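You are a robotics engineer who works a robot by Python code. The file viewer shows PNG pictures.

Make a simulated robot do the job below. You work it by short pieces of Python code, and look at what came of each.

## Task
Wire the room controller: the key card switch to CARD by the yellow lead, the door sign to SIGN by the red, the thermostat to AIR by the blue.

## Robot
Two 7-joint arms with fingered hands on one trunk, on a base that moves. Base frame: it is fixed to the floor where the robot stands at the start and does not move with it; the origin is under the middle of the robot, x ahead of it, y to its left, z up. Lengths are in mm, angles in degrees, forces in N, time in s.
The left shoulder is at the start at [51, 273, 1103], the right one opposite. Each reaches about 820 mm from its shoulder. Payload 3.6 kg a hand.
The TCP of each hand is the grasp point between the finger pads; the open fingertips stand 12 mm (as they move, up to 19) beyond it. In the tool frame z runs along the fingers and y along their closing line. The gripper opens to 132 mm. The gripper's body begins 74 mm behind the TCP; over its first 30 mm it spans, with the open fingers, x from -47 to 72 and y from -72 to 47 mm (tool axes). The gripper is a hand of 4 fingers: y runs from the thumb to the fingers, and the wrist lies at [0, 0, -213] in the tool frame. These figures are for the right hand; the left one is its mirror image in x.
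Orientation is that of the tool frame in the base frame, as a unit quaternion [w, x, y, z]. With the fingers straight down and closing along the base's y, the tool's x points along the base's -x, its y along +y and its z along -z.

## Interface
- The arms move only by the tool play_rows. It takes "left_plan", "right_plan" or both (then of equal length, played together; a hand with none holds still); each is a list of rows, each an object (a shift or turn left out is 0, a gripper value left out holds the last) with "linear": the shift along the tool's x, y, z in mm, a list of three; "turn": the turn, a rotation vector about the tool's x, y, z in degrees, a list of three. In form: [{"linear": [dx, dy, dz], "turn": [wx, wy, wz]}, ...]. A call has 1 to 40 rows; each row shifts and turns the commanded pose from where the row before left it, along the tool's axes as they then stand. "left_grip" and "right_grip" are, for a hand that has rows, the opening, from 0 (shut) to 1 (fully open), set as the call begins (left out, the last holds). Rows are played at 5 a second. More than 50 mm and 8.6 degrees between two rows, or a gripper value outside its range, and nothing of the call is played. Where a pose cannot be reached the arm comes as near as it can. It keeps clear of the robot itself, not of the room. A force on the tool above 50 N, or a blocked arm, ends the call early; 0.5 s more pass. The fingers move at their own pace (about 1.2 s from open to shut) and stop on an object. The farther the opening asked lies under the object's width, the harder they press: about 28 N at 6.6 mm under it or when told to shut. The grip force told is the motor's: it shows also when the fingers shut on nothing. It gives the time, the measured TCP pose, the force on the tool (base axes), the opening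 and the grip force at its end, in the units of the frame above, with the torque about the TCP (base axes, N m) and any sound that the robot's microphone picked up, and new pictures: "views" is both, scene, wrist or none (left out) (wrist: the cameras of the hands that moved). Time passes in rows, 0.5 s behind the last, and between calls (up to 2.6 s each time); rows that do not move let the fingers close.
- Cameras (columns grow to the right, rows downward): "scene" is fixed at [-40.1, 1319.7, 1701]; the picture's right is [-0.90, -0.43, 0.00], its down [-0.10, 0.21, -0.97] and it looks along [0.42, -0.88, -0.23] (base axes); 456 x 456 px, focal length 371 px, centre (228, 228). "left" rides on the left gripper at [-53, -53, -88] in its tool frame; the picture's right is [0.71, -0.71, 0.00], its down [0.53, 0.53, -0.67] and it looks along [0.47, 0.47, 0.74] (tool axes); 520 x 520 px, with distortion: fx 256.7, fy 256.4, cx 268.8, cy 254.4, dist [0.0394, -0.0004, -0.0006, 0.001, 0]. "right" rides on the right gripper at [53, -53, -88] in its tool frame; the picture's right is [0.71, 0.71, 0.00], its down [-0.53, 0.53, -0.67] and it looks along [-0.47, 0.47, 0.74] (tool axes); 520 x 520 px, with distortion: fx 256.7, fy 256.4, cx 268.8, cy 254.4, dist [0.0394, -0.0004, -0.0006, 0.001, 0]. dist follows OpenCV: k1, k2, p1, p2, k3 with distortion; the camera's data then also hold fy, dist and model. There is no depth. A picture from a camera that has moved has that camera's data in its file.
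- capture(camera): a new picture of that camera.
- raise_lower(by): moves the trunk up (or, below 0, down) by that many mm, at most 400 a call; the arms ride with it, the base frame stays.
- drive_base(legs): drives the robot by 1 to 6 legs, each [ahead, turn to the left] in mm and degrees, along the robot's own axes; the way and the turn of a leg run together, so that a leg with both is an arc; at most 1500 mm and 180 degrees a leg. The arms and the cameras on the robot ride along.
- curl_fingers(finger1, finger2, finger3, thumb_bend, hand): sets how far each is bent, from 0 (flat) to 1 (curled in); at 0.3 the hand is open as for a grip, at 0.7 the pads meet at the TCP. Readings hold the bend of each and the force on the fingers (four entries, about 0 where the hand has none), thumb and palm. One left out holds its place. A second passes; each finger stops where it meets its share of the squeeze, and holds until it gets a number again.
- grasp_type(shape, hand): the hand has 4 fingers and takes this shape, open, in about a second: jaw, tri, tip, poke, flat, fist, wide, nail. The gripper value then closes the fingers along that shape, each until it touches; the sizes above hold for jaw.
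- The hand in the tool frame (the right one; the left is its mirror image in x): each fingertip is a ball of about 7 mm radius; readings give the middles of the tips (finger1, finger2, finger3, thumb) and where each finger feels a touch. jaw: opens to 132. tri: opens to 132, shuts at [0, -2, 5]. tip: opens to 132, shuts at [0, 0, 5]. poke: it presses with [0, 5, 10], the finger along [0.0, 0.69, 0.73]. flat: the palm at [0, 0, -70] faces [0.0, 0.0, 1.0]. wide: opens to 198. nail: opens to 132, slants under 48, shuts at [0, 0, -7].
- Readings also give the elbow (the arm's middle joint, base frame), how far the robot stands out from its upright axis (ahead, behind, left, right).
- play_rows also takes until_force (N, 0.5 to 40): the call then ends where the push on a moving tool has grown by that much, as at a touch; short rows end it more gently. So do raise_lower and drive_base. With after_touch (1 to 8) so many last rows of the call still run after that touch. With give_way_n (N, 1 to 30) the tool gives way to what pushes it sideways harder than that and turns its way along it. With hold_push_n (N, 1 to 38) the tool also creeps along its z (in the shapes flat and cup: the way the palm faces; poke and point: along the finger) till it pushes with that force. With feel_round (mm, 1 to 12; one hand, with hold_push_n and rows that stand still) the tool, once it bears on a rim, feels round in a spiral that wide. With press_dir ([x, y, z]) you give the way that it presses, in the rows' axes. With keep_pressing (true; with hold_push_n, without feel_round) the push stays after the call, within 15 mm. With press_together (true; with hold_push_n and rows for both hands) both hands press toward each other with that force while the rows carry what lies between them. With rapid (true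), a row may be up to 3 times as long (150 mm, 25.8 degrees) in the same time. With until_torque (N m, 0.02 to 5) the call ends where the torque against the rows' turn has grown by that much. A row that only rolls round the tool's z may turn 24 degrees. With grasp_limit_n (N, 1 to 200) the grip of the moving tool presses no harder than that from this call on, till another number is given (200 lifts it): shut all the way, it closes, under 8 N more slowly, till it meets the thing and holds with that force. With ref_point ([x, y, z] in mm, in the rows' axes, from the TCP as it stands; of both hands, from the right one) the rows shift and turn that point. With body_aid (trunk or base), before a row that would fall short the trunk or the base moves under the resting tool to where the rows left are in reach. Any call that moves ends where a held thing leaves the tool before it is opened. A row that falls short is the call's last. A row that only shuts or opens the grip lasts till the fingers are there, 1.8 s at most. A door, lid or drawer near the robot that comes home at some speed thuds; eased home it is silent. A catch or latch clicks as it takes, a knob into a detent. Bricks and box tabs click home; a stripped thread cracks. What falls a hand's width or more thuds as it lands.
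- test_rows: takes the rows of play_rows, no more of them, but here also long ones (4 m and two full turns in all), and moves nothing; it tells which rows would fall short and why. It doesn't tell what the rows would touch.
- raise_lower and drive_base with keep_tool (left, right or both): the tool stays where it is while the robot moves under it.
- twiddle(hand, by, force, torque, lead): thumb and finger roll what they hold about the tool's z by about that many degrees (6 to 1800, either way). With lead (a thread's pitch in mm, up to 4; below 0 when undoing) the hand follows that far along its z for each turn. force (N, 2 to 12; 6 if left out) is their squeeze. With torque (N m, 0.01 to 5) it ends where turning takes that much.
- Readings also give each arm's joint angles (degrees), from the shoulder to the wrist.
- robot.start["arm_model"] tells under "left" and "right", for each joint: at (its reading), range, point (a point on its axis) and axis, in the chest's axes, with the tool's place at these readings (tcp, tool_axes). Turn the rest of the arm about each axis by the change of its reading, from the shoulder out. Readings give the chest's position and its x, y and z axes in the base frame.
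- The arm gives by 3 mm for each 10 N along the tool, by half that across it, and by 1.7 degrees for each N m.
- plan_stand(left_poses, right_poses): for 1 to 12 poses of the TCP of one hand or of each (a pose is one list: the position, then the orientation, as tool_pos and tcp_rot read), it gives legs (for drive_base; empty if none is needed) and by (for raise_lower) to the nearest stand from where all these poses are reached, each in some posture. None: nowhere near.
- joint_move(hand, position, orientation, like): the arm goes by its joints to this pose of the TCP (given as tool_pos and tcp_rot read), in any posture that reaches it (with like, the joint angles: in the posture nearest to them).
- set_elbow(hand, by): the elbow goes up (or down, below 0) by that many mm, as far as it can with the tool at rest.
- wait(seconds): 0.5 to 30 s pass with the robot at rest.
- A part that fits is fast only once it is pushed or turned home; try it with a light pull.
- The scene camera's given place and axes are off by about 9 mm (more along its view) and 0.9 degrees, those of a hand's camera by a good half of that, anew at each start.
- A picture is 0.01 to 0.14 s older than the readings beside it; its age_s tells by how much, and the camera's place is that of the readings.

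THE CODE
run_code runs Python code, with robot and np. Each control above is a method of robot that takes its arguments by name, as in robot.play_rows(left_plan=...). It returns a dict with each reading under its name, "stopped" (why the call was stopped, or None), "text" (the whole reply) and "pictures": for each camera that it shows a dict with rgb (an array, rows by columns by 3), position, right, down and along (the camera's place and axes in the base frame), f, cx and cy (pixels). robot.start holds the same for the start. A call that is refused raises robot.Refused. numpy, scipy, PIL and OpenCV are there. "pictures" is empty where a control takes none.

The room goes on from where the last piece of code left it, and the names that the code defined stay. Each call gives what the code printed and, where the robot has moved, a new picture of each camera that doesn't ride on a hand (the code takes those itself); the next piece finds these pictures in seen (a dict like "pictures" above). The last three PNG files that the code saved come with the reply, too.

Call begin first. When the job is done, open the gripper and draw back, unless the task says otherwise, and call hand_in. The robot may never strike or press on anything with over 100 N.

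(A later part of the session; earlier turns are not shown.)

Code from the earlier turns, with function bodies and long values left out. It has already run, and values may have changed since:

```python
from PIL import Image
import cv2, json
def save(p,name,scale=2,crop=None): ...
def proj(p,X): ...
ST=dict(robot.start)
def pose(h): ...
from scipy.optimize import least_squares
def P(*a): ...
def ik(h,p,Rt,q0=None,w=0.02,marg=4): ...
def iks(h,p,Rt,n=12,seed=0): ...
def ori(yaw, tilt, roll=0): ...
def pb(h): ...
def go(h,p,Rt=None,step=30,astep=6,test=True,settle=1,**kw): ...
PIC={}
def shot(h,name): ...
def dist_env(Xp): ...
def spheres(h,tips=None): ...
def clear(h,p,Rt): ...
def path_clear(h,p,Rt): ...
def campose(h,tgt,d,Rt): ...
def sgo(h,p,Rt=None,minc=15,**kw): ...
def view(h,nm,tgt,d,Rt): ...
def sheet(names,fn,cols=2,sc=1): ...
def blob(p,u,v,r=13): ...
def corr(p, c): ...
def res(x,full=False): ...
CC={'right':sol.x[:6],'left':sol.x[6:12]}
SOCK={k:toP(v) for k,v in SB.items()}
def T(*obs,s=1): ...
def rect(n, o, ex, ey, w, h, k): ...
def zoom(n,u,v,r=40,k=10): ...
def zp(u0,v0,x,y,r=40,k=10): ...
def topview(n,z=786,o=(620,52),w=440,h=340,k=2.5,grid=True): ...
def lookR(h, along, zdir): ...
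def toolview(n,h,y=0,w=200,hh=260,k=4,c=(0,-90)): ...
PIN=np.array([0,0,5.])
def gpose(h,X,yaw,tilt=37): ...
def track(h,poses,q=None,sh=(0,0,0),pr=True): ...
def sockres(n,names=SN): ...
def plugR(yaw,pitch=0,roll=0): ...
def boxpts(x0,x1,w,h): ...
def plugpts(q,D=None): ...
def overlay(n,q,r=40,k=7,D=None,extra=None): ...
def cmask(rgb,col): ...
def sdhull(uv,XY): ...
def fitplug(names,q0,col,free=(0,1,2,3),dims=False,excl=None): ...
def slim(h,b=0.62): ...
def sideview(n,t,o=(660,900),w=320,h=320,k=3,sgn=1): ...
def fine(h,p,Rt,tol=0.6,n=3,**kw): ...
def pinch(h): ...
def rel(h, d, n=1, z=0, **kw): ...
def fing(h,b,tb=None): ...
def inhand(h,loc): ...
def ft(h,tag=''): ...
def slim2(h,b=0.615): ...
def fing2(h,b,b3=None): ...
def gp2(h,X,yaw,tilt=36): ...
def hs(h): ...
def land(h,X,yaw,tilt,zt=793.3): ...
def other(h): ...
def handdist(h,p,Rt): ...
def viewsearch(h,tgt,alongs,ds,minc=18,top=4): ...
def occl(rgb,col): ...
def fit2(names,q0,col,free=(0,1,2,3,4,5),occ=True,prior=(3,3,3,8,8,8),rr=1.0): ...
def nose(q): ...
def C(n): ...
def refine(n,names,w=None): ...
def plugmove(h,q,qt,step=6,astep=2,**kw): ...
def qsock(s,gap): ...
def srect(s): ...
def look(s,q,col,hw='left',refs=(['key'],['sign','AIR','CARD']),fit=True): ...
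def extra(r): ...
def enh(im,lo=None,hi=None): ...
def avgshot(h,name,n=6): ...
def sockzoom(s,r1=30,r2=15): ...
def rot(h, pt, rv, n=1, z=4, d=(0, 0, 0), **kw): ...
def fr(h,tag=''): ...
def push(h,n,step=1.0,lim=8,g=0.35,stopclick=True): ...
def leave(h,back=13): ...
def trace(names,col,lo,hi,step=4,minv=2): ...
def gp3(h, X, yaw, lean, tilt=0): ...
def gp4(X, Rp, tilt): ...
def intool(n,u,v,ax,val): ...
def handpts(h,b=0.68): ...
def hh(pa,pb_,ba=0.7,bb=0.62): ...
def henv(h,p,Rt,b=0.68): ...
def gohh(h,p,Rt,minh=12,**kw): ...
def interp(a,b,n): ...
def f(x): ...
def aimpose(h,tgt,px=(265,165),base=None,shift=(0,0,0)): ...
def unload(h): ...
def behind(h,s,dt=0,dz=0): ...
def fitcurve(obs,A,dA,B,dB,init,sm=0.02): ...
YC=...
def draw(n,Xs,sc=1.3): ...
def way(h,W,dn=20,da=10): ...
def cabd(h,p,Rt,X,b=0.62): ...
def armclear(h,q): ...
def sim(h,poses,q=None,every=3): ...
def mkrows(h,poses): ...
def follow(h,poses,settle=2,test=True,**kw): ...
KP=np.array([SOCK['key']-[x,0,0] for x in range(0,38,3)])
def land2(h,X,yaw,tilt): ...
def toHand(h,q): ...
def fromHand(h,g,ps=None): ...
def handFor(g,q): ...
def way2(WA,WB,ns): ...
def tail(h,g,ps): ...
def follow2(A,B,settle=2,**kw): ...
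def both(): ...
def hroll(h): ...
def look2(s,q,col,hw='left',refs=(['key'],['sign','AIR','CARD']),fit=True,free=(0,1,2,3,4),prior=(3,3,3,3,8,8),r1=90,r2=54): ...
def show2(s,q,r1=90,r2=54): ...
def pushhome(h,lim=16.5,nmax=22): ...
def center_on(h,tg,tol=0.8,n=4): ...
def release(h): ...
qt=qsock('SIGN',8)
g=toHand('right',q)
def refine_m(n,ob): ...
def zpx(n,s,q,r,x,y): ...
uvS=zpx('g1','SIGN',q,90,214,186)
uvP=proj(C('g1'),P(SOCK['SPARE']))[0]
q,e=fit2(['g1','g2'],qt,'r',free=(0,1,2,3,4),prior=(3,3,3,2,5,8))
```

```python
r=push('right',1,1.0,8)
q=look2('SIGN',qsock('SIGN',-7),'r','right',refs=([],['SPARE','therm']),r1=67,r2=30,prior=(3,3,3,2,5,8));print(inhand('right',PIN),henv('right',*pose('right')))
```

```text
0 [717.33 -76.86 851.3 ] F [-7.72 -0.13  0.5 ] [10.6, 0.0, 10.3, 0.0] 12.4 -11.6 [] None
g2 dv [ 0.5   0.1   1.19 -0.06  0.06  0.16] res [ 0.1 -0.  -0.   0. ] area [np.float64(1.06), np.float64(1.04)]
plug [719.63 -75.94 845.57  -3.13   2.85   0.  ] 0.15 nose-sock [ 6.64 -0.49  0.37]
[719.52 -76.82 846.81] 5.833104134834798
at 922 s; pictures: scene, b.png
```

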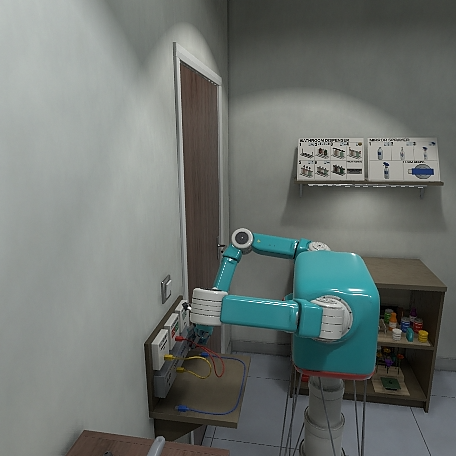

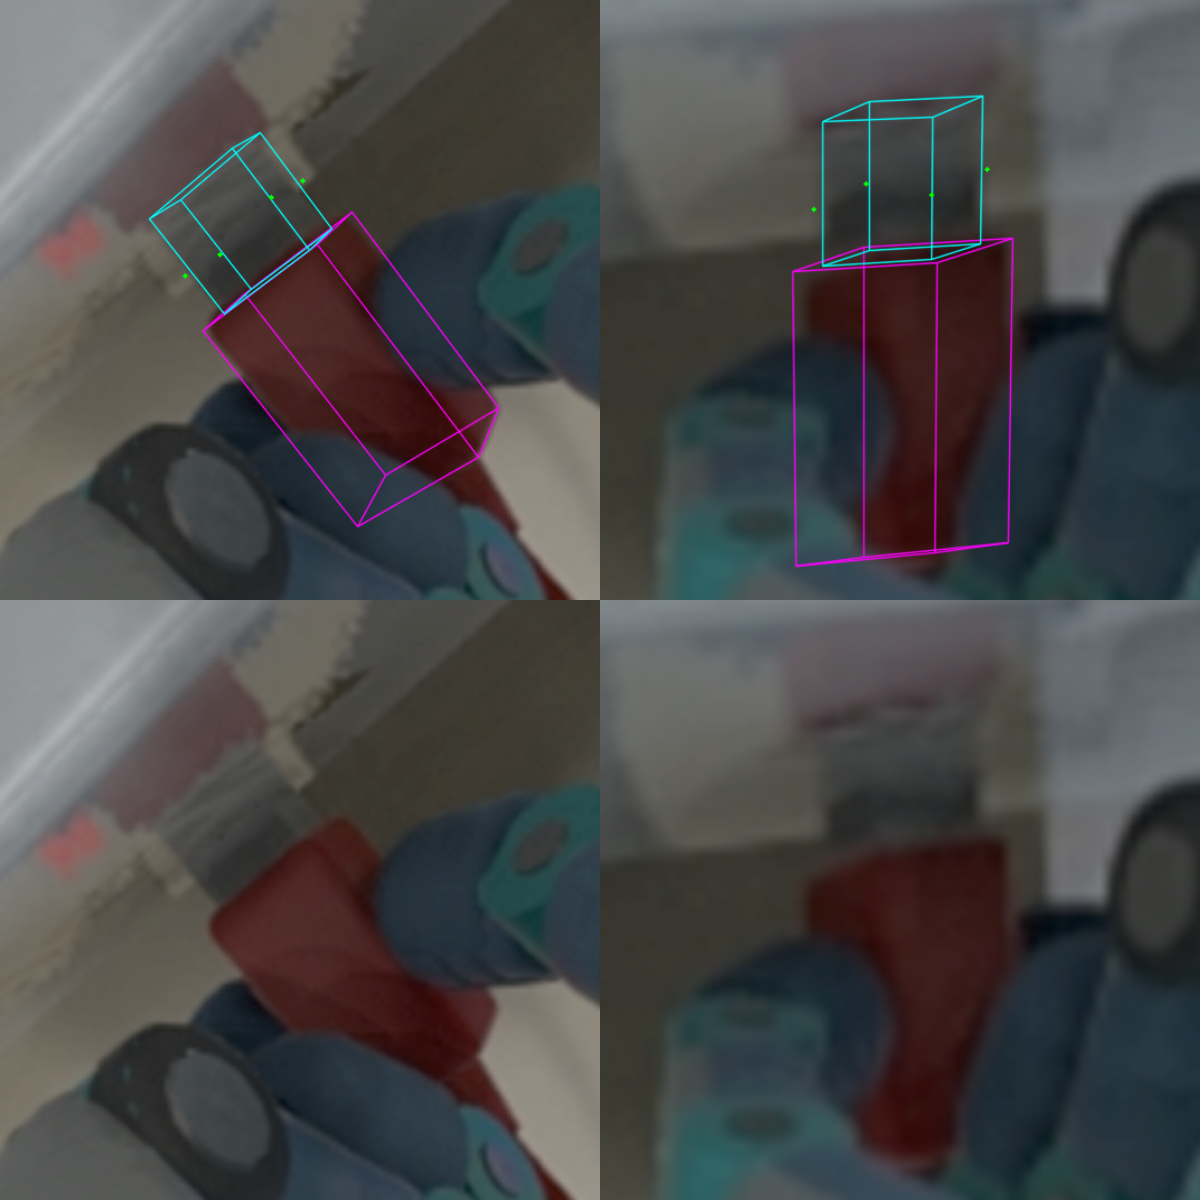

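```python
unload('right')
fing2('right',0.62);hs('right')
go('right',*gp2('right',SOCK['SIGN']+[-41.5,0,-0.7],0,31),step=5,astep=2,settle=3)
center_on('right',SOCK['SIGN']+[-41.0,0,-0.7],1.2)
fing2('right',0.69);hs('right');fing2('right',0.70);hs('right');print(ST['right_touch'])
q=look2('SIGN',qsock('SIGN',-7),'r','right',refs=([],['SPARE','therm']),r1=90,r2=45,prior=(3,3,3,2,5,8))
```

```text
[716.73 -76.79 851.4 ] F [-3.76 -0.22 -0.52] T [-0.    0.02  0.  ] [10.2, 0.1, 9.9, 0.0] [] None
 [716.49 -76.51 852.5 ] F [-0.74  0.21 -0.97] T [ 0.05 -0.02 -0.04] [9.6, 0.0, 9.7, 0.0] [] None
right P [716.46 -76.61 852.7 ] F [-0.16  0.15 -0.1 ] tips [20.7, 0.3, 4.8] [-19.4, 0.1, 5.0] ff [0.1, 0.0, 0.0, 0.0, 0.0, 0.0] bend [0.62, 0.87, 0.62, 1.0] gf 0.1 None
pinch at [696.43 -76.32 845.51]
right P [693.9  -76.53 849.9 ] F [-0.66  0.61  1.1 ] tips [9.3, 0.6, 5.5] [-9.3, -0.1, 5.8] ff [0.7, 0.0, 0.3, 0.0, 0.0, 0.0] bend [0.68, 0.87, 0.68, 1.0] gf 0.7 None
right P [693.46 -76.61 850.  ] F [0.12 0.07 0.4 ] tips [7.8, 0.0, 6.4] [-8.6, -0.2, 6.1] ff [3.3, 0.0, 3.1, 0.0, 0.1, 0.0] bend [0.69, 0.87, 0.69, 1.0] gf 3.1 None
[[2.8, -1.8, 5.2], None, [-3.4, -2.0, 5.3], None]
g2 dv [ 1.04  0.68  0.82 -0.16  0.11  0.28] res [ 0. -0.  0.  0.] area [np.float64(0.98), np.float64(1.03)]
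plug [718.8  -76.84 846.26  -0.96   2.     0.  ] 0.11 nose-sock [ 5.85 -0.43  0.68]
at 931 s; pictures: scene, b.png
```

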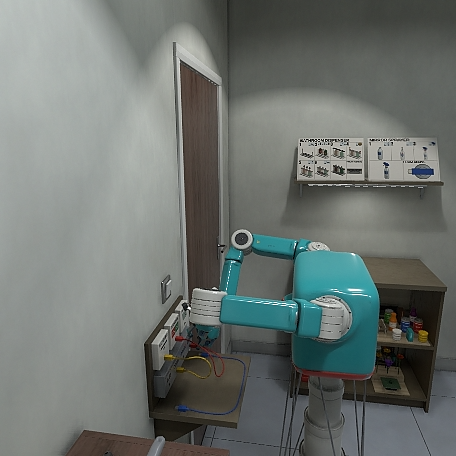

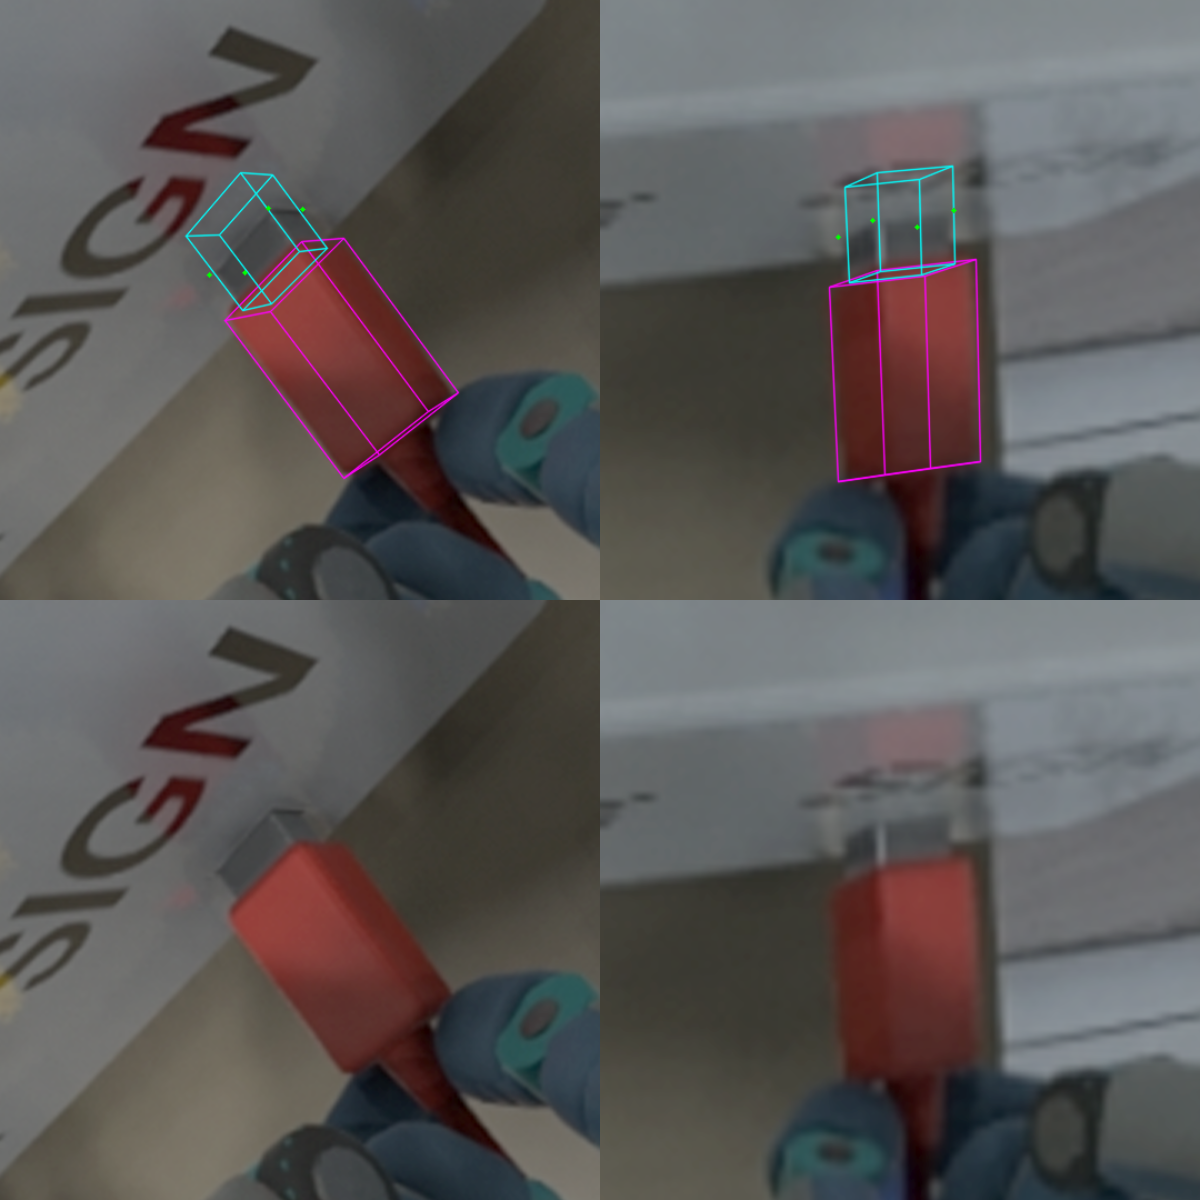

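```python
r=push('right',20,1.4,16.5,g=0.2,stopclick=False)
```

```text
0 [693.99 -76.56 850.1 ] F [-1.92  0.02  0.02] [3.8, 0.0, 3.5, 0.0] 7.3 -8.6 [] None
1 [695.85 -76.26 849.7 ] F [-4.2  -0.24 -0.23] [4.8, 0.1, 3.6, 0.0] 7.3 -8.6 [] None
2 [696.55 -75.63 847.9 ] F [-4.98 -0.81  0.02] [4.5, 0.1, 4.1, 0.1] 5.8 -8.6 [] None
3 [696.76 -76.   848.3 ] F [-5.96  0.1  -0.42] [5.4, 0.0, 5.1, 0.0] 5.8 -8.6 [] None
4 [696.54 -76.04 850.7 ] F [-7.76 -0.05 -0.08] [8.4, 0.0, 3.3, 0.0] 7.1 -8.6 [] None
5 [697.06 -75.68 850.6 ] F [-9.33 -0.42  0.01] [8.0, 0.1, 4.9, 0.1] 5.9 -8.5 [] None
6 [697.14 -76.12 848.4 ] F [-11.32  -1.1    0.04] [9.6, 0.1, 5.4, 0.1] 6.4 -8.5 [] None
7 [700.03 -77.99 847.8 ] F [-11.79  -1.02   0.19] [9.3, 0.0, 4.5, 0.1] 6.4 -8.5 [] None
8 [702.38 -76.7  849.4 ] F [-10.07  -0.51  -0.05] [9.2, 0.0, 4.6, 0.1] 6.4 -8.5 ['heard: snap'] None
9 [702.74 -76.9  849.4 ] F [-11.05  -0.95   0.24] [10.2, 0.1, 5.3, 0.1] 6.4 -8.5 [] None
10 [703.69 -77.59 847.5 ] F [-13.51  -0.8    0.  ] [12.5, 0.1, 5.1, 0.1] 7.0 -6.6 [] None
11 [703.49 -77.54 847.8 ] F [-14.72  -0.64  -0.38] [13.5, 0.0, 5.9, 0.0] 6.6 -6.8 [] None
12 [703.62 -77.47 847.7 ] F [-16.31  -0.87   0.  ] [14.8, 0.1, 6.3, 0.1] 6.6 -6.8 [] None
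13 [703.71 -77.5  847.5 ] F [-18.02   0.04   0.38] [15.8, 0.0, 7.0, 0.0] 6.6 -6.8 [] None
at 948 s; pictures: scene
```

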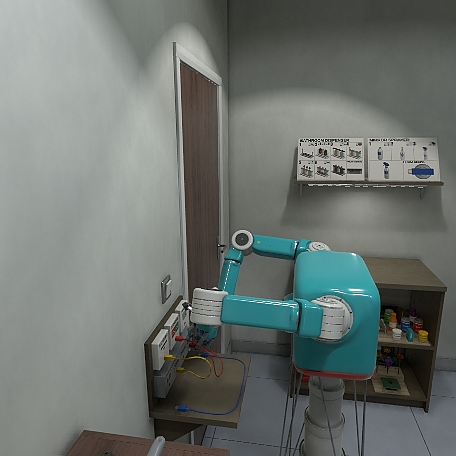

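```python
release('right')
q=look2('SIGN',qsock('SIGN',-12),'r','right',refs=([],['SPARE','therm']),r1=90,r2=45,prior=(3,3,3,2,5,8))
rel('right',(-10,0,30),3,0,until_force=3);rel('right',(-20,-45,10),4,2,until_force=3);pb('right')
avgshot('left','k1',3);avgshot('right','k2',3);sheet(['k1','k2'],'a.png',2,1.3)
avgshot('scene','ks',4);save(PIC['ks'],'s.png',6,(130,280,270,430))
```

```text
[703.52 -77.44 848.  ] F [-15.02   0.12   0.1 ] T [ 0.    0.05 -0.09] [13.9, 0.0, 5.8, 0.0] [] None
 [703.4  -77.51 848.  ] F [-11.66   0.7    0.17] T [ 0.    0.05 -0.01] [11.5, 0.0, 5.0, 0.1] [] None
 [703.06 -76.89 847.8 ] F [-8.55  0.88  0.21] T [0.02 0.05 0.02] [8.6, 0.1, 4.5, 0.0] [] None
 [702.63 -78.02 848.8 ] F [-4.84  0.89 -0.38] T [0.01 0.02 0.03] [3.4, 0.0, 6.6, 0.0] [] None
 [696.65 -78.89 849.5 ] F [-0.18 -0.05  0.22] T [ 0.   -0.03  0.  ] [0.0, 0.1, 0.0, 0.0] [] None
g2 dv [ 1.08  0.71  0.7  -0.15  0.11  0.29] res [ 0. -0.  0.  0.] area [np.float64(1.0), np.float64(1.03)]
plug [724.74 -76.88 846.4    0.08   0.42   0.  ] 0.13 nose-sock [11.82 -0.01  0.12]
right P [ 666.96 -122.45  889.2 ] z [0.52, -0.0, -0.85] x [0.0, -1.0, 0.0] F [ 0.05 -0.54 -1.  ] w 39.7 J [104, 39, -128, 114, 44, -47, -59] elb [ 515. -298. 1300.] None
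at 958 s; pictures: scene, b.png, a.png, s.png
```

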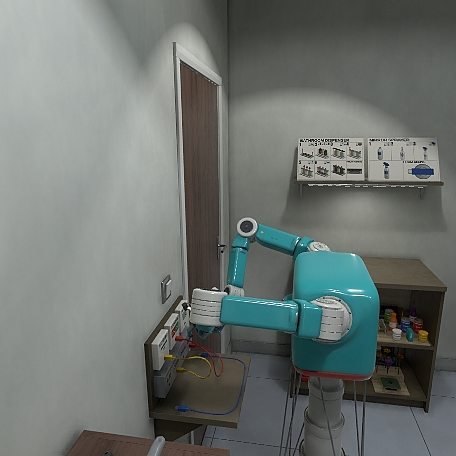

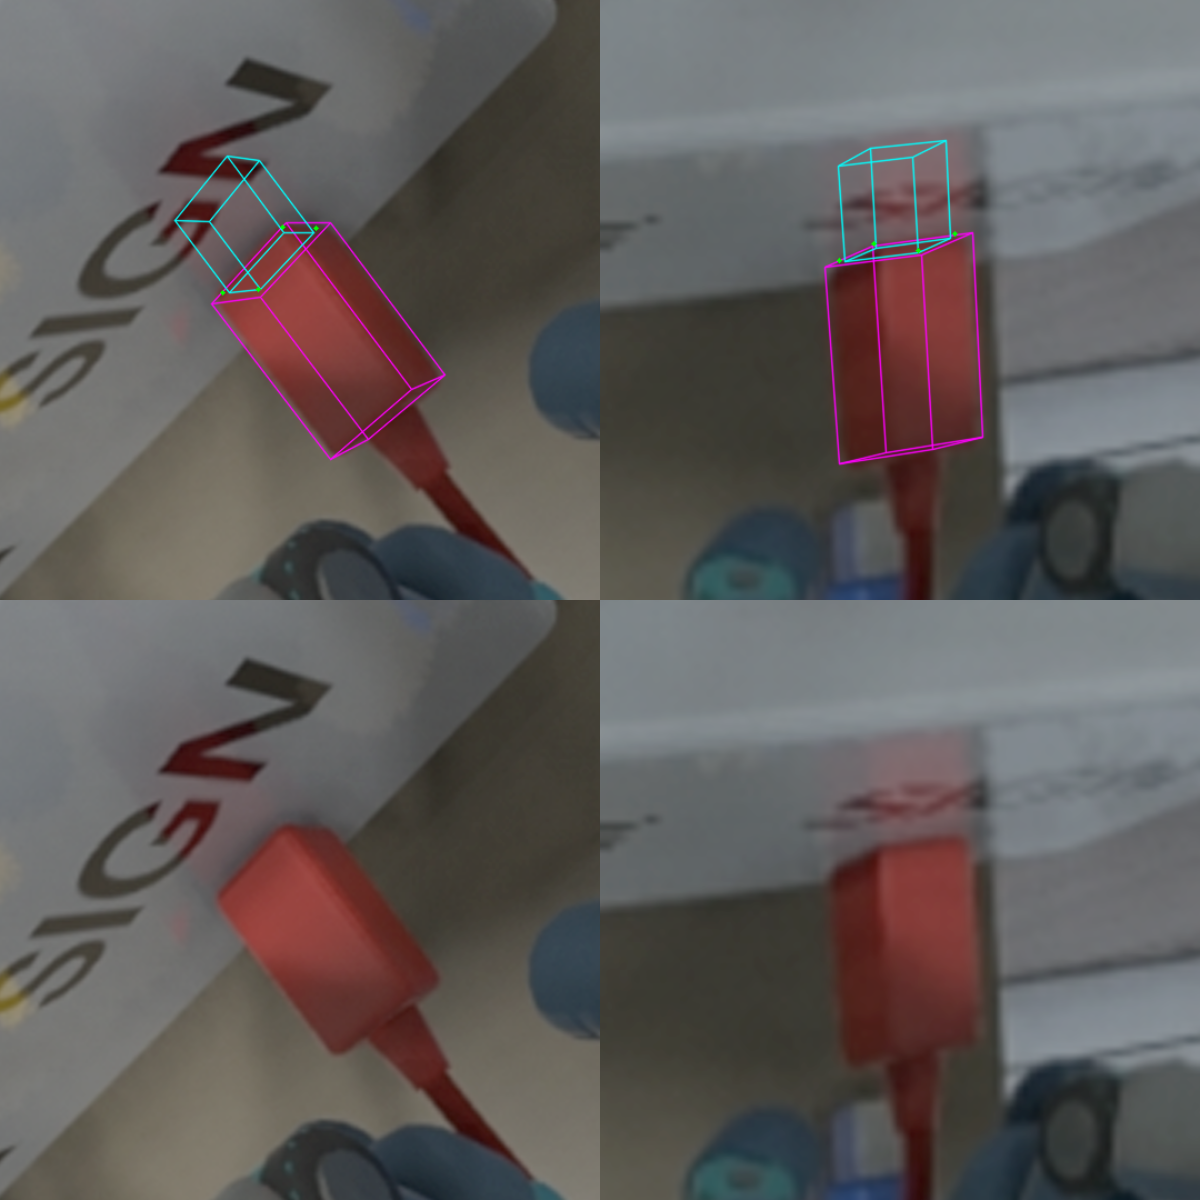

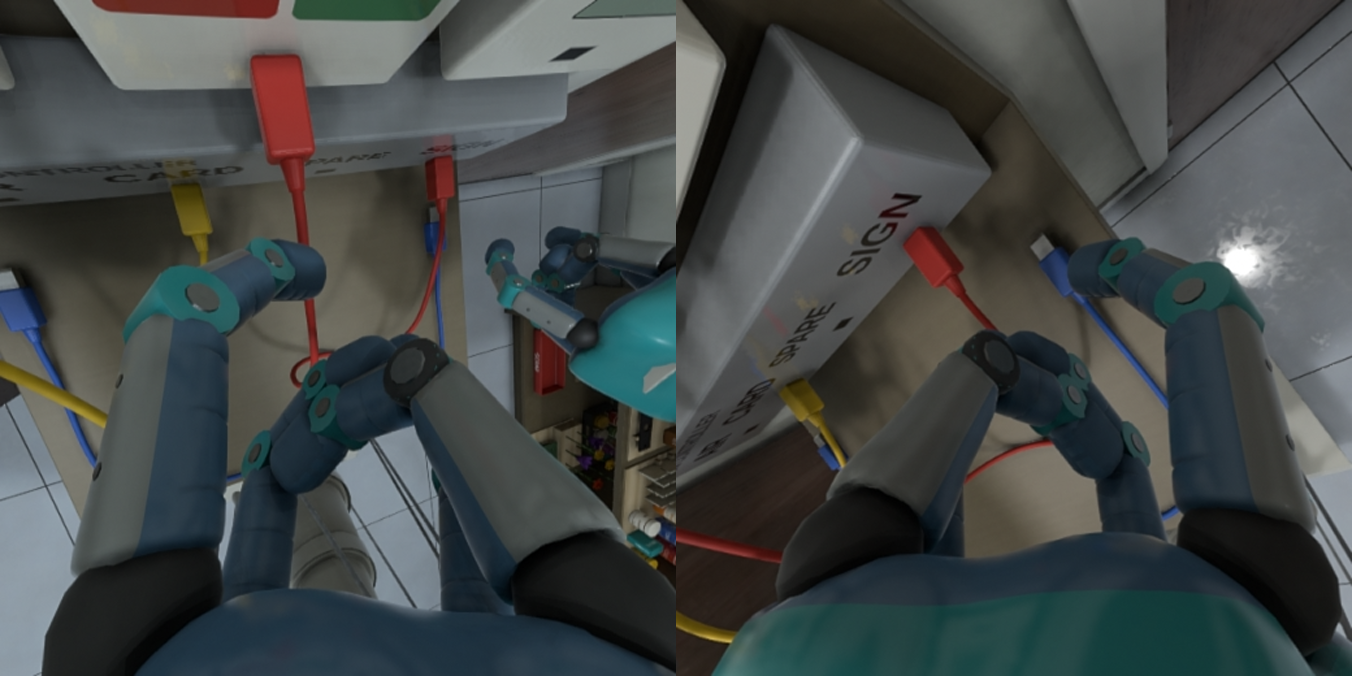

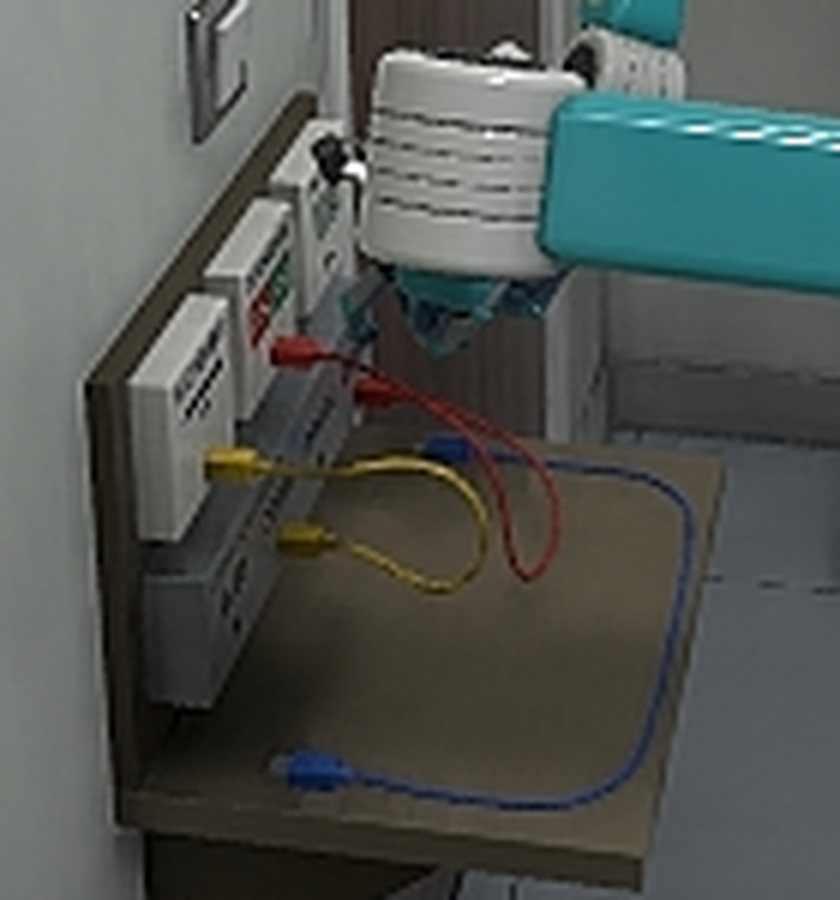

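```python
o1=np.array([(297,195),(303,240),(310,310),(314,355),(300,362),(293,375),(302,386),(443,215),(438,255),(430,295),(412,330)])/1.3
o2=(np.array([(965,298),(995,330),(1050,444),(1010,452),(970,478),(780,555),(720,545),(680,537)])-[676,0])/1.3
os_=np.array([(330,357),(380,378),(430,405),(470,440),(495,490),(508,545),(528,578),(550,545),(557,505),(540,460),(490,425)])/6+[130,280]-0.5
RC=fitcurve([('k1',o1),('k2',o2),('ks',os_)],SOCK['SIGN']-[37,0,0],(-1,0,0),SOCK['sign']-[37,0,0],(1,0,0),[(660,-70,840),(620,-55,825),(580,-20,810),(565,30,805),(575,70,825),(595,62,870),(625,55,915),(670,52,942)])
print(np.round(RC[::12]))
Image.fromarray(np.hstack([draw('k1',[RC[::3]]),draw('k2',[RC[::3]])])).save('a.png')
qBR,e=fit2(['k1','k2'],[683,-105,786.5,0,0,0],'b',free=(0,1,3),prior=(9,9,3,10,8,8));print(qBR,e)
RP=np.array([SOCK['SIGN']-[x,0,0] for x in range(0,38,3)])
for yaw in (0,8,15):
    print(yaw,[(t,round(cabd('right',*gp2('right',qBR[:3]+[-3,0,3],yaw,t),RC[::2],0.63)),round(cabd('right',*gp2('right',qBR[:3]+[-3,0,3],yaw,t),RP)-6)) for t in (25,30,35,40)])
for t in (30,35,40,42):
    print(t,'pickL',round(cabd('left',*gp2('left',(680,222,790),0,t),YC[::2],0.63)),round(henv('left',*gp2('left',(680,222,790),0,t)),1),'AIR',[round(cabd('left',*gp2('left',SOCK['AIR']-[d,0,0],0,t),YC[::2],0.68)) for d in (50,32,22)],[round(cabd('left',*gp2('left',SOCK['AIR']-[d,0,0],0,t),KP,0.68)-4) for d in (32,22)])
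```

```text
rms 1.289796402748219 len 566.9852389095513
[[701. -77. 846.]
 [681. -77. 844.]
 [661. -76. 838.]
 [639. -73. 828.]
 [613. -66. 815.]
 [593. -57. 806.]
 [589. -45. 808.]
 [602. -33. 823.]
 [610. -22. 841.]
 [598. -11. 855.]
 [574.  -0. 858.]
 [559.  12. 850.]
 [562.  27. 832.]
 [575.  42. 812.]
 [588.  56. 800.]
 [593.  66. 805.]
 [589.  72. 825.]
 [584.  74. 852.]
 [587.  72. 875.]
 [601.  67. 892.]
 [620.  61. 903.]
 [640.  56. 914.]
 [658.  54. 926.]
 [676.  52. 938.]
 [696.  52. 948.]]
[ 680.15 -107.09  786.5     4.35    0.      0.  ] 0.3271858606780792
0 [(25, -1, 21), (30, -2, 24), (35, -2, 27), (40, -3, 30)]
8 [(25, -4, 21), (30, -5, 24), (35, -6, 27), (40, -6, 30)]
15 [(25, -8, 21), (30, -9, 24), (35, -8, 27), (40, -7, 30)]
30 pickL 43 1.6 AIR [0, -7, -13] [11, 2]
35 pickL 41 1.5 AIR [4, -2, -7] [20, 10]
40 pickL 39 1.5 AIR [6, 4, -2] [28, 19]
42 pickL 38 1.5 AIR [6, 6, 1] [31, 22]
at 958 s; pictures: a.png
```

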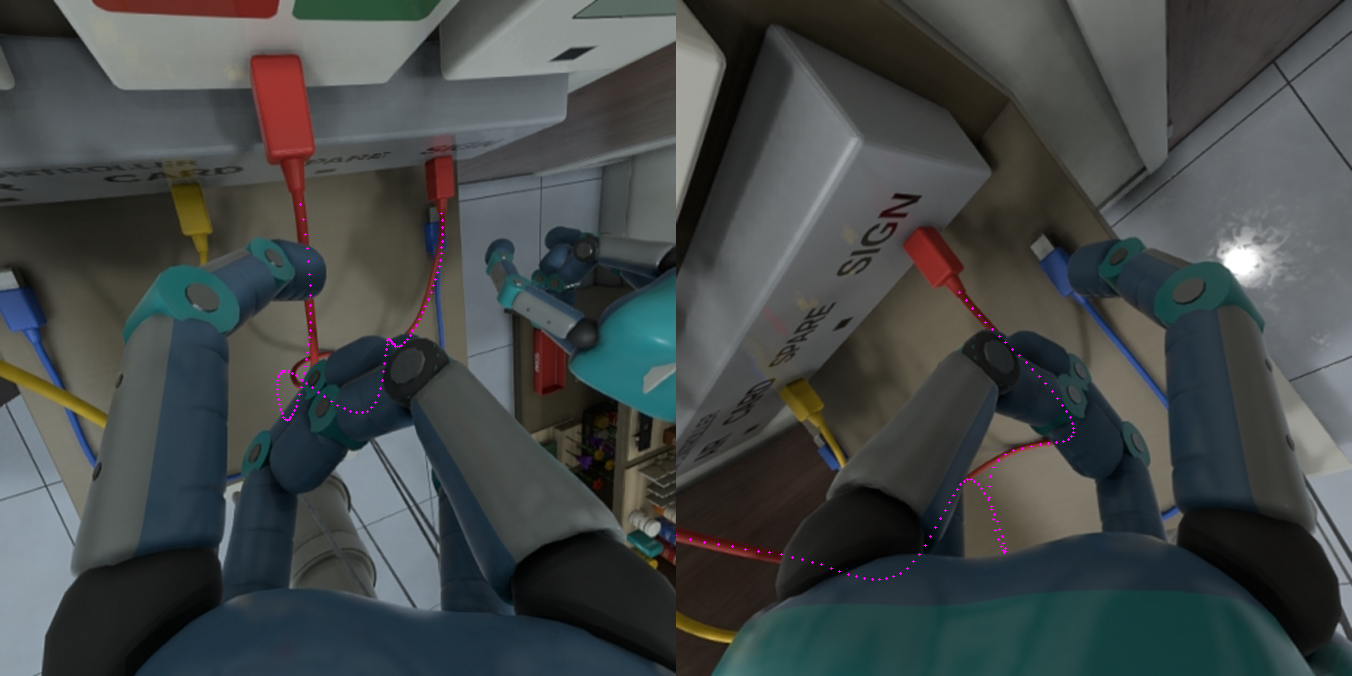

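```python
RC=np.vstack([RC[:60],RC[-70:]])
P1=gp2('left',(650,120,995),-20,30);P2=gp2('left',(655,232,970),0,30);P3=gp2('left',(665,228,870),0,35);P4=gp2('left',(676,223,812),0,39)
ps=interp(pose('left'),P1,7)+interp(P1,P2,7)+interp(P2,P3,6)
print(min(cabd('left',*a,YC[::2],0.6) for a in ps),min(cabd('left',*a,RC,0.6) for a in ps),min(henv('left',*a) for a in ps))
follow('left',ps,until_force=3);avgshot('left','k3',3)
follow('left',interp(pose('left'),P4,6),until_force=3,settle=3);pb('left');avgshot('left','k5',3)
fing2('right',0.62)
R1=gp2('right',(668,-142,875),0,38);R2=gp2('right',(675,-140,808),0,39)
ps=interp(pose('right'),R1,4)+interp(R1,R2,7);print(min(cabd('right',*a,RC,0.62) for a in ps))
follow('right',ps[:4]);avgshot('right','k6',3);follow('right',ps[4:],until_force=3,settle=3);pb('right');avgshot('right','k4',3)
qBL,e=fit2(['k3','k5'],[683,222,786.5,0,0,0],'b',free=(0,1,3),prior=(9,9,3,10,8,8));qBL,e=fit2(['k3','k5'],qBL,'b',free=(0,1,3));print(qBL,e)
qBR,e=fit2(['k6','k4'],[681,-106,786.5,0,0,0],'b',free=(0,1,3),prior=(9,9,3,10,8,8));print(qBR,e)
Image.fromarray(np.vstack([np.hstack([overlay(n,qBL,50,6) for n in ['k3','k5']]),np.hstack([overlay(n,qBR,50,6) for n in ['k6','k4']])])).save('b.png')
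sheet(['k5','k4'],'a.png',2,1.3)
```

```text
31.495257556869802 30.79260665719223 64.00381347289525
left P [673.08 224.75 816.5 ] z [0.63, -0.0, -0.78] x [0.0, -1.0, 0.01] F [0.25 0.14 0.  ] w 39.8 J [71, 43, -104, 109, 22, -66, -69] elb [ 509.  462. 1141.] None
11.679807761668677
right P [ 670.88 -139.1   812.  ] z [0.62, -0.0, -0.78] x [-0.01, -1.0, -0.0] F [-0.26 -0.55  0.1 ] w 38.5 J [88, 36, -127, 108, 22, -55, -48] elb [ 522. -311. 1214.] None
[680.47 222.24 786.5    0.08   0.     0.  ] 0.027858243137461783
[ 682.12 -110.67  786.5     6.23    0.      0.  ] 0.38130565180586073
at 980 s; pictures: scene, b.png, a.png
```

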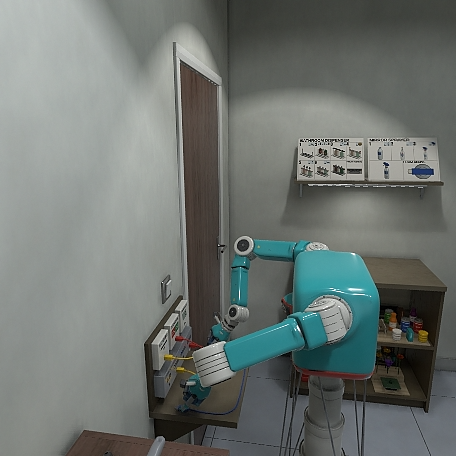

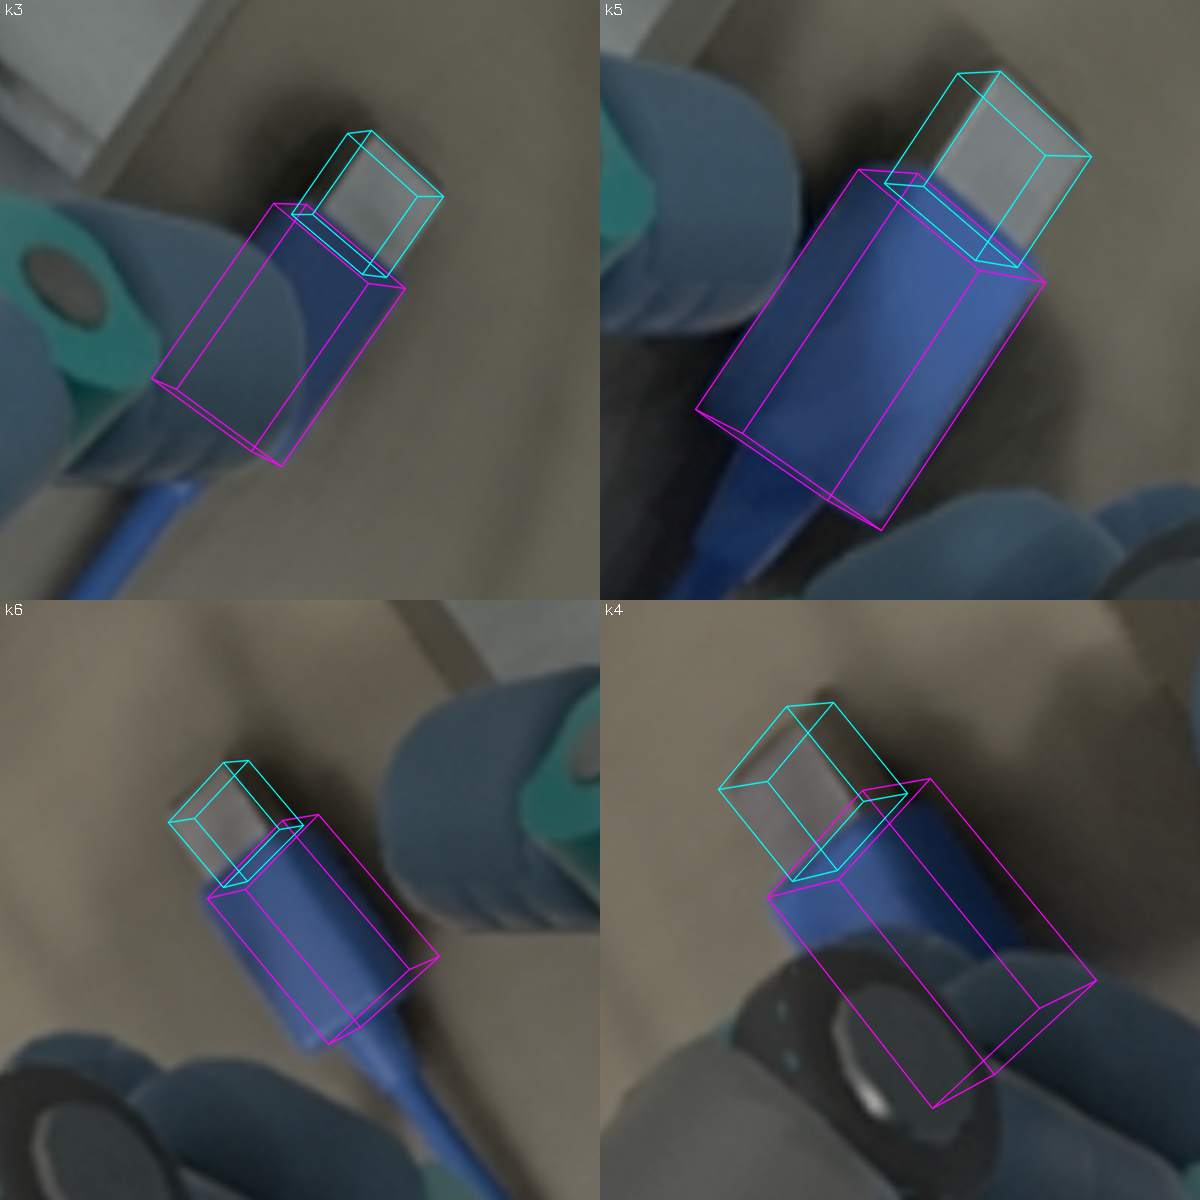

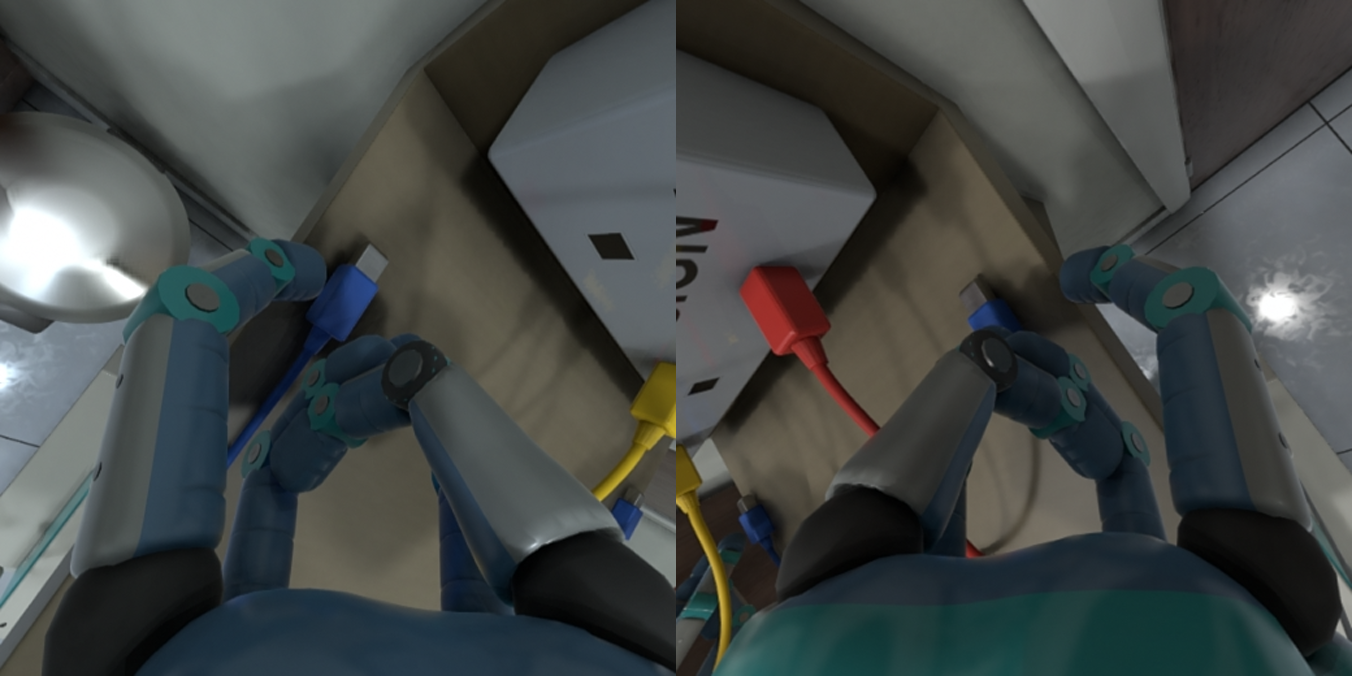

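```python
ims=[]
for n in ['k5','k6','k4']:
    im=PIC[n]['rgb'].astype(float)+2;rt=im[...,2]/im[...,1]
    u,v=proj(C(n),P((qBL if n=='k5' else qBR)[:3]))[0].astype(int)
    ims.append(np.vstack([cv2.resize(PIC[n]['rgb'][v-60:v+60,u-60:u+60],(400,400)),cv2.resize(cv2.applyColorMap(np.clip((rt[v-60:v+60,u-60:u+60]-0.8)/1.4*255,0,255).astype(np.uint8),cv2.COLORMAP_JET)[...,::-1],(400,400))]))
Image.fromarray(np.hstack(ims)).save('b.png')
```

```text
at 980 s; pictures: b.png
```

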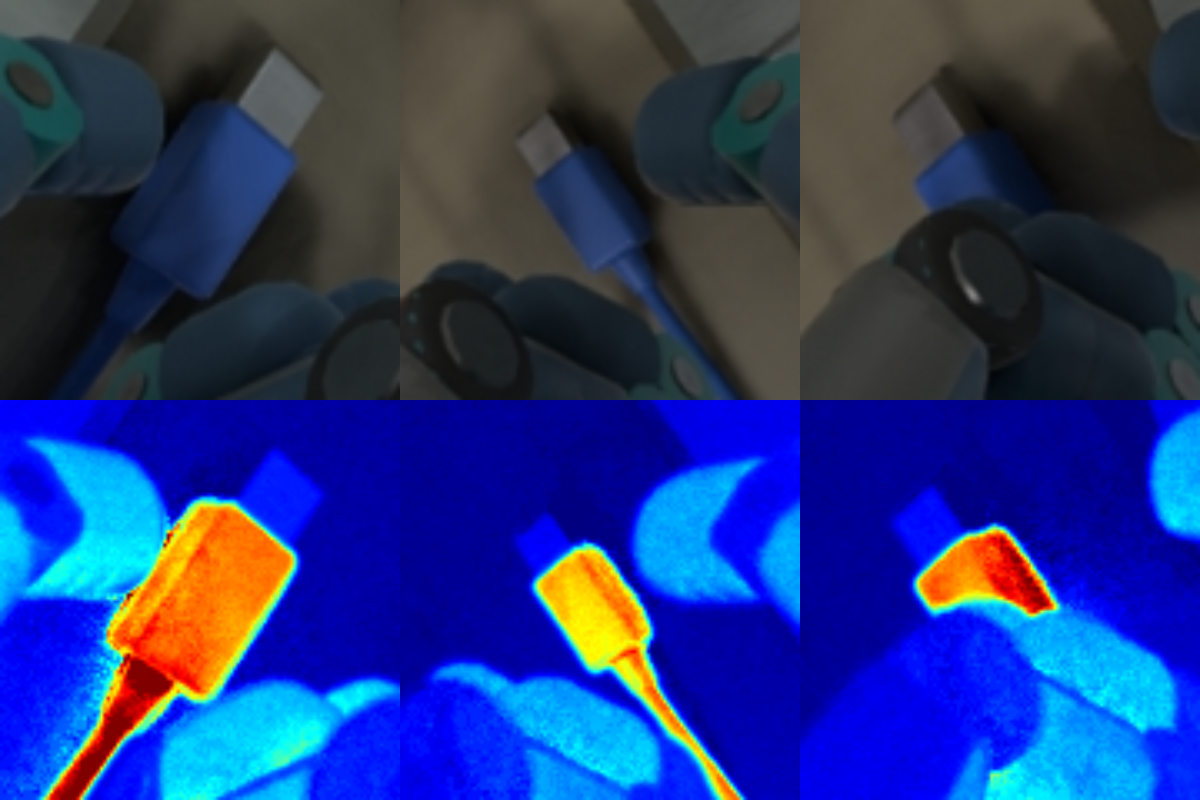

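```python
_cm0=cmask;_oc0=occl
def cmask(rgb,col):
    if col!='b': return _cm0(rgb,col)
    a=rgb.astype(np.float32)+2;return np.clip((a[...,2]/a[...,1]-1.12)/0.5,0,1)
def occl(rgb,col):
    if col!='b': return _oc0(rgb,col)
    a=cv2.GaussianBlur(rgb.astype(np.float32),(0,0),0.7)+2;rt=a[...,2]/a[...,1]
    m=(((rt>1.12)&(rt<1.52))|(rt<=1.12)&(a[...,1]>a[...,0]*1.3)).astype(np.uint8)
    m=cv2.morphologyEx(m,cv2.MORPH_OPEN,np.ones((4,4),np.uint8))
    return cv2.dilate(m,np.ones((5,5),np.uint8))>0
qBL,e=fit2(['k3','k5'],qBL,'b',free=(0,1,3));print(qBL,e)
qBR,e=fit2(['k6','k2'],[681,-107,786.5,0,0,0],'b',free=(0,1,3),prior=(9,9,3,10,8,8));print(qBR,e)
Image.fromarray(np.vstack([np.hstack([overlay(n,qBL,50,5) for n in ['k3','k5']]),np.hstack([overlay(n,qBR,50,5) for n in ['k6','k4']])])).save('b.png')
```

```text
[680.23 222.28 786.5    0.95   0.     0.  ] 0.1748065464802329
[ 681.52 -108.55  786.5     0.14    0.      0.  ] 0.1477409029854264
at 980 s; pictures: b.png
```

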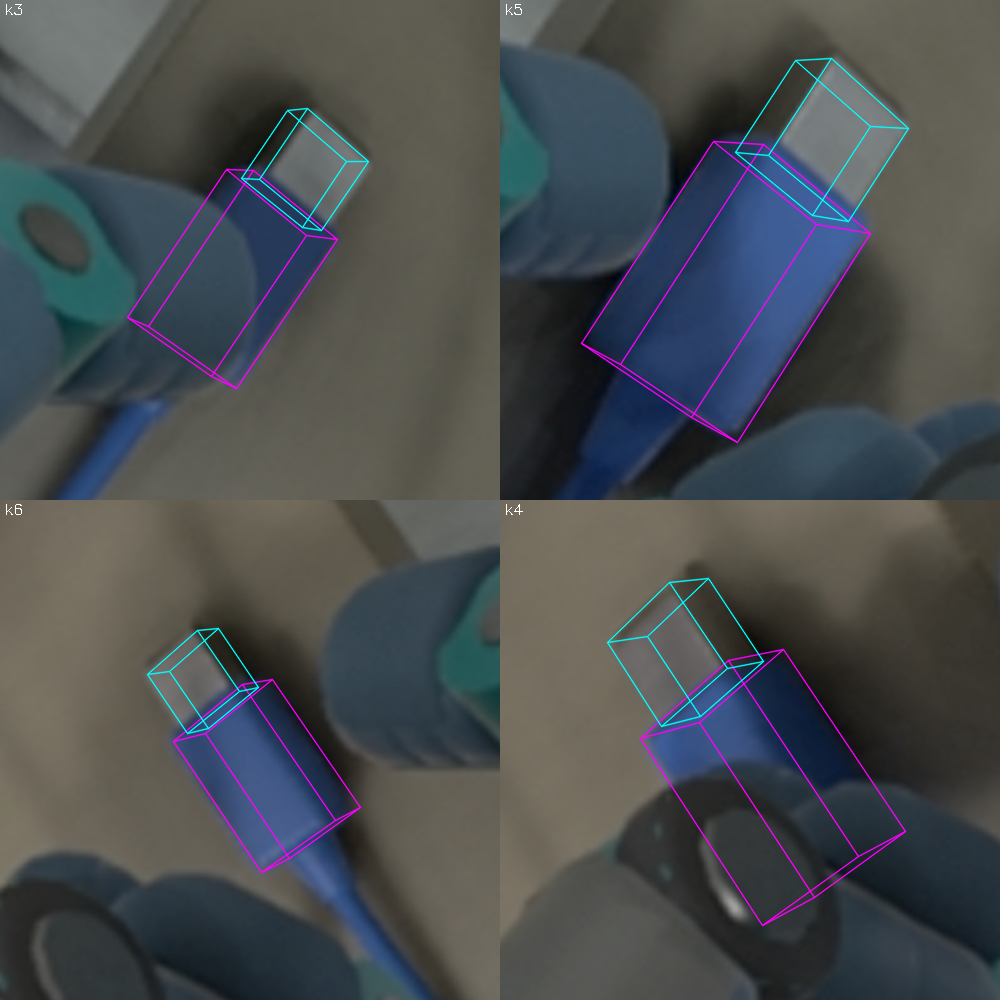

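```python
XR=qBR[:3]-[5,0,0]
follow('right',interp(pose('right'),gp2('right',(XR[0],XR[1],805),0,39),8),until_force=3,settle=4);fr('right')
avgshot('right','k4',3);shot('left','k5')
q,e=fit2(['k4'],qBR,'b',free=(0,1,3));print(q,e)
Image.fromarray(np.hstack([overlay('k4',q,130,3),cv2.resize(PIC['k4']['rgb'],(780,780))])).save('b.png')
avgshot('scene','ks',4);save(PIC['ks'],'s.png',6,(130,280,270,430))
```

```text
[ 673.16 -110.4   807.6 ] F [ 0.36 -0.17  0.19] T [ 0.01 -0.01 -0.03] [0.0, 0.1, 0.0, 0.1] [] None
[ 680.23 -108.72  786.5    -0.82    0.      0.  ] 0.16071924396860474
at 982 s; pictures: scene, b.png, s.png
```

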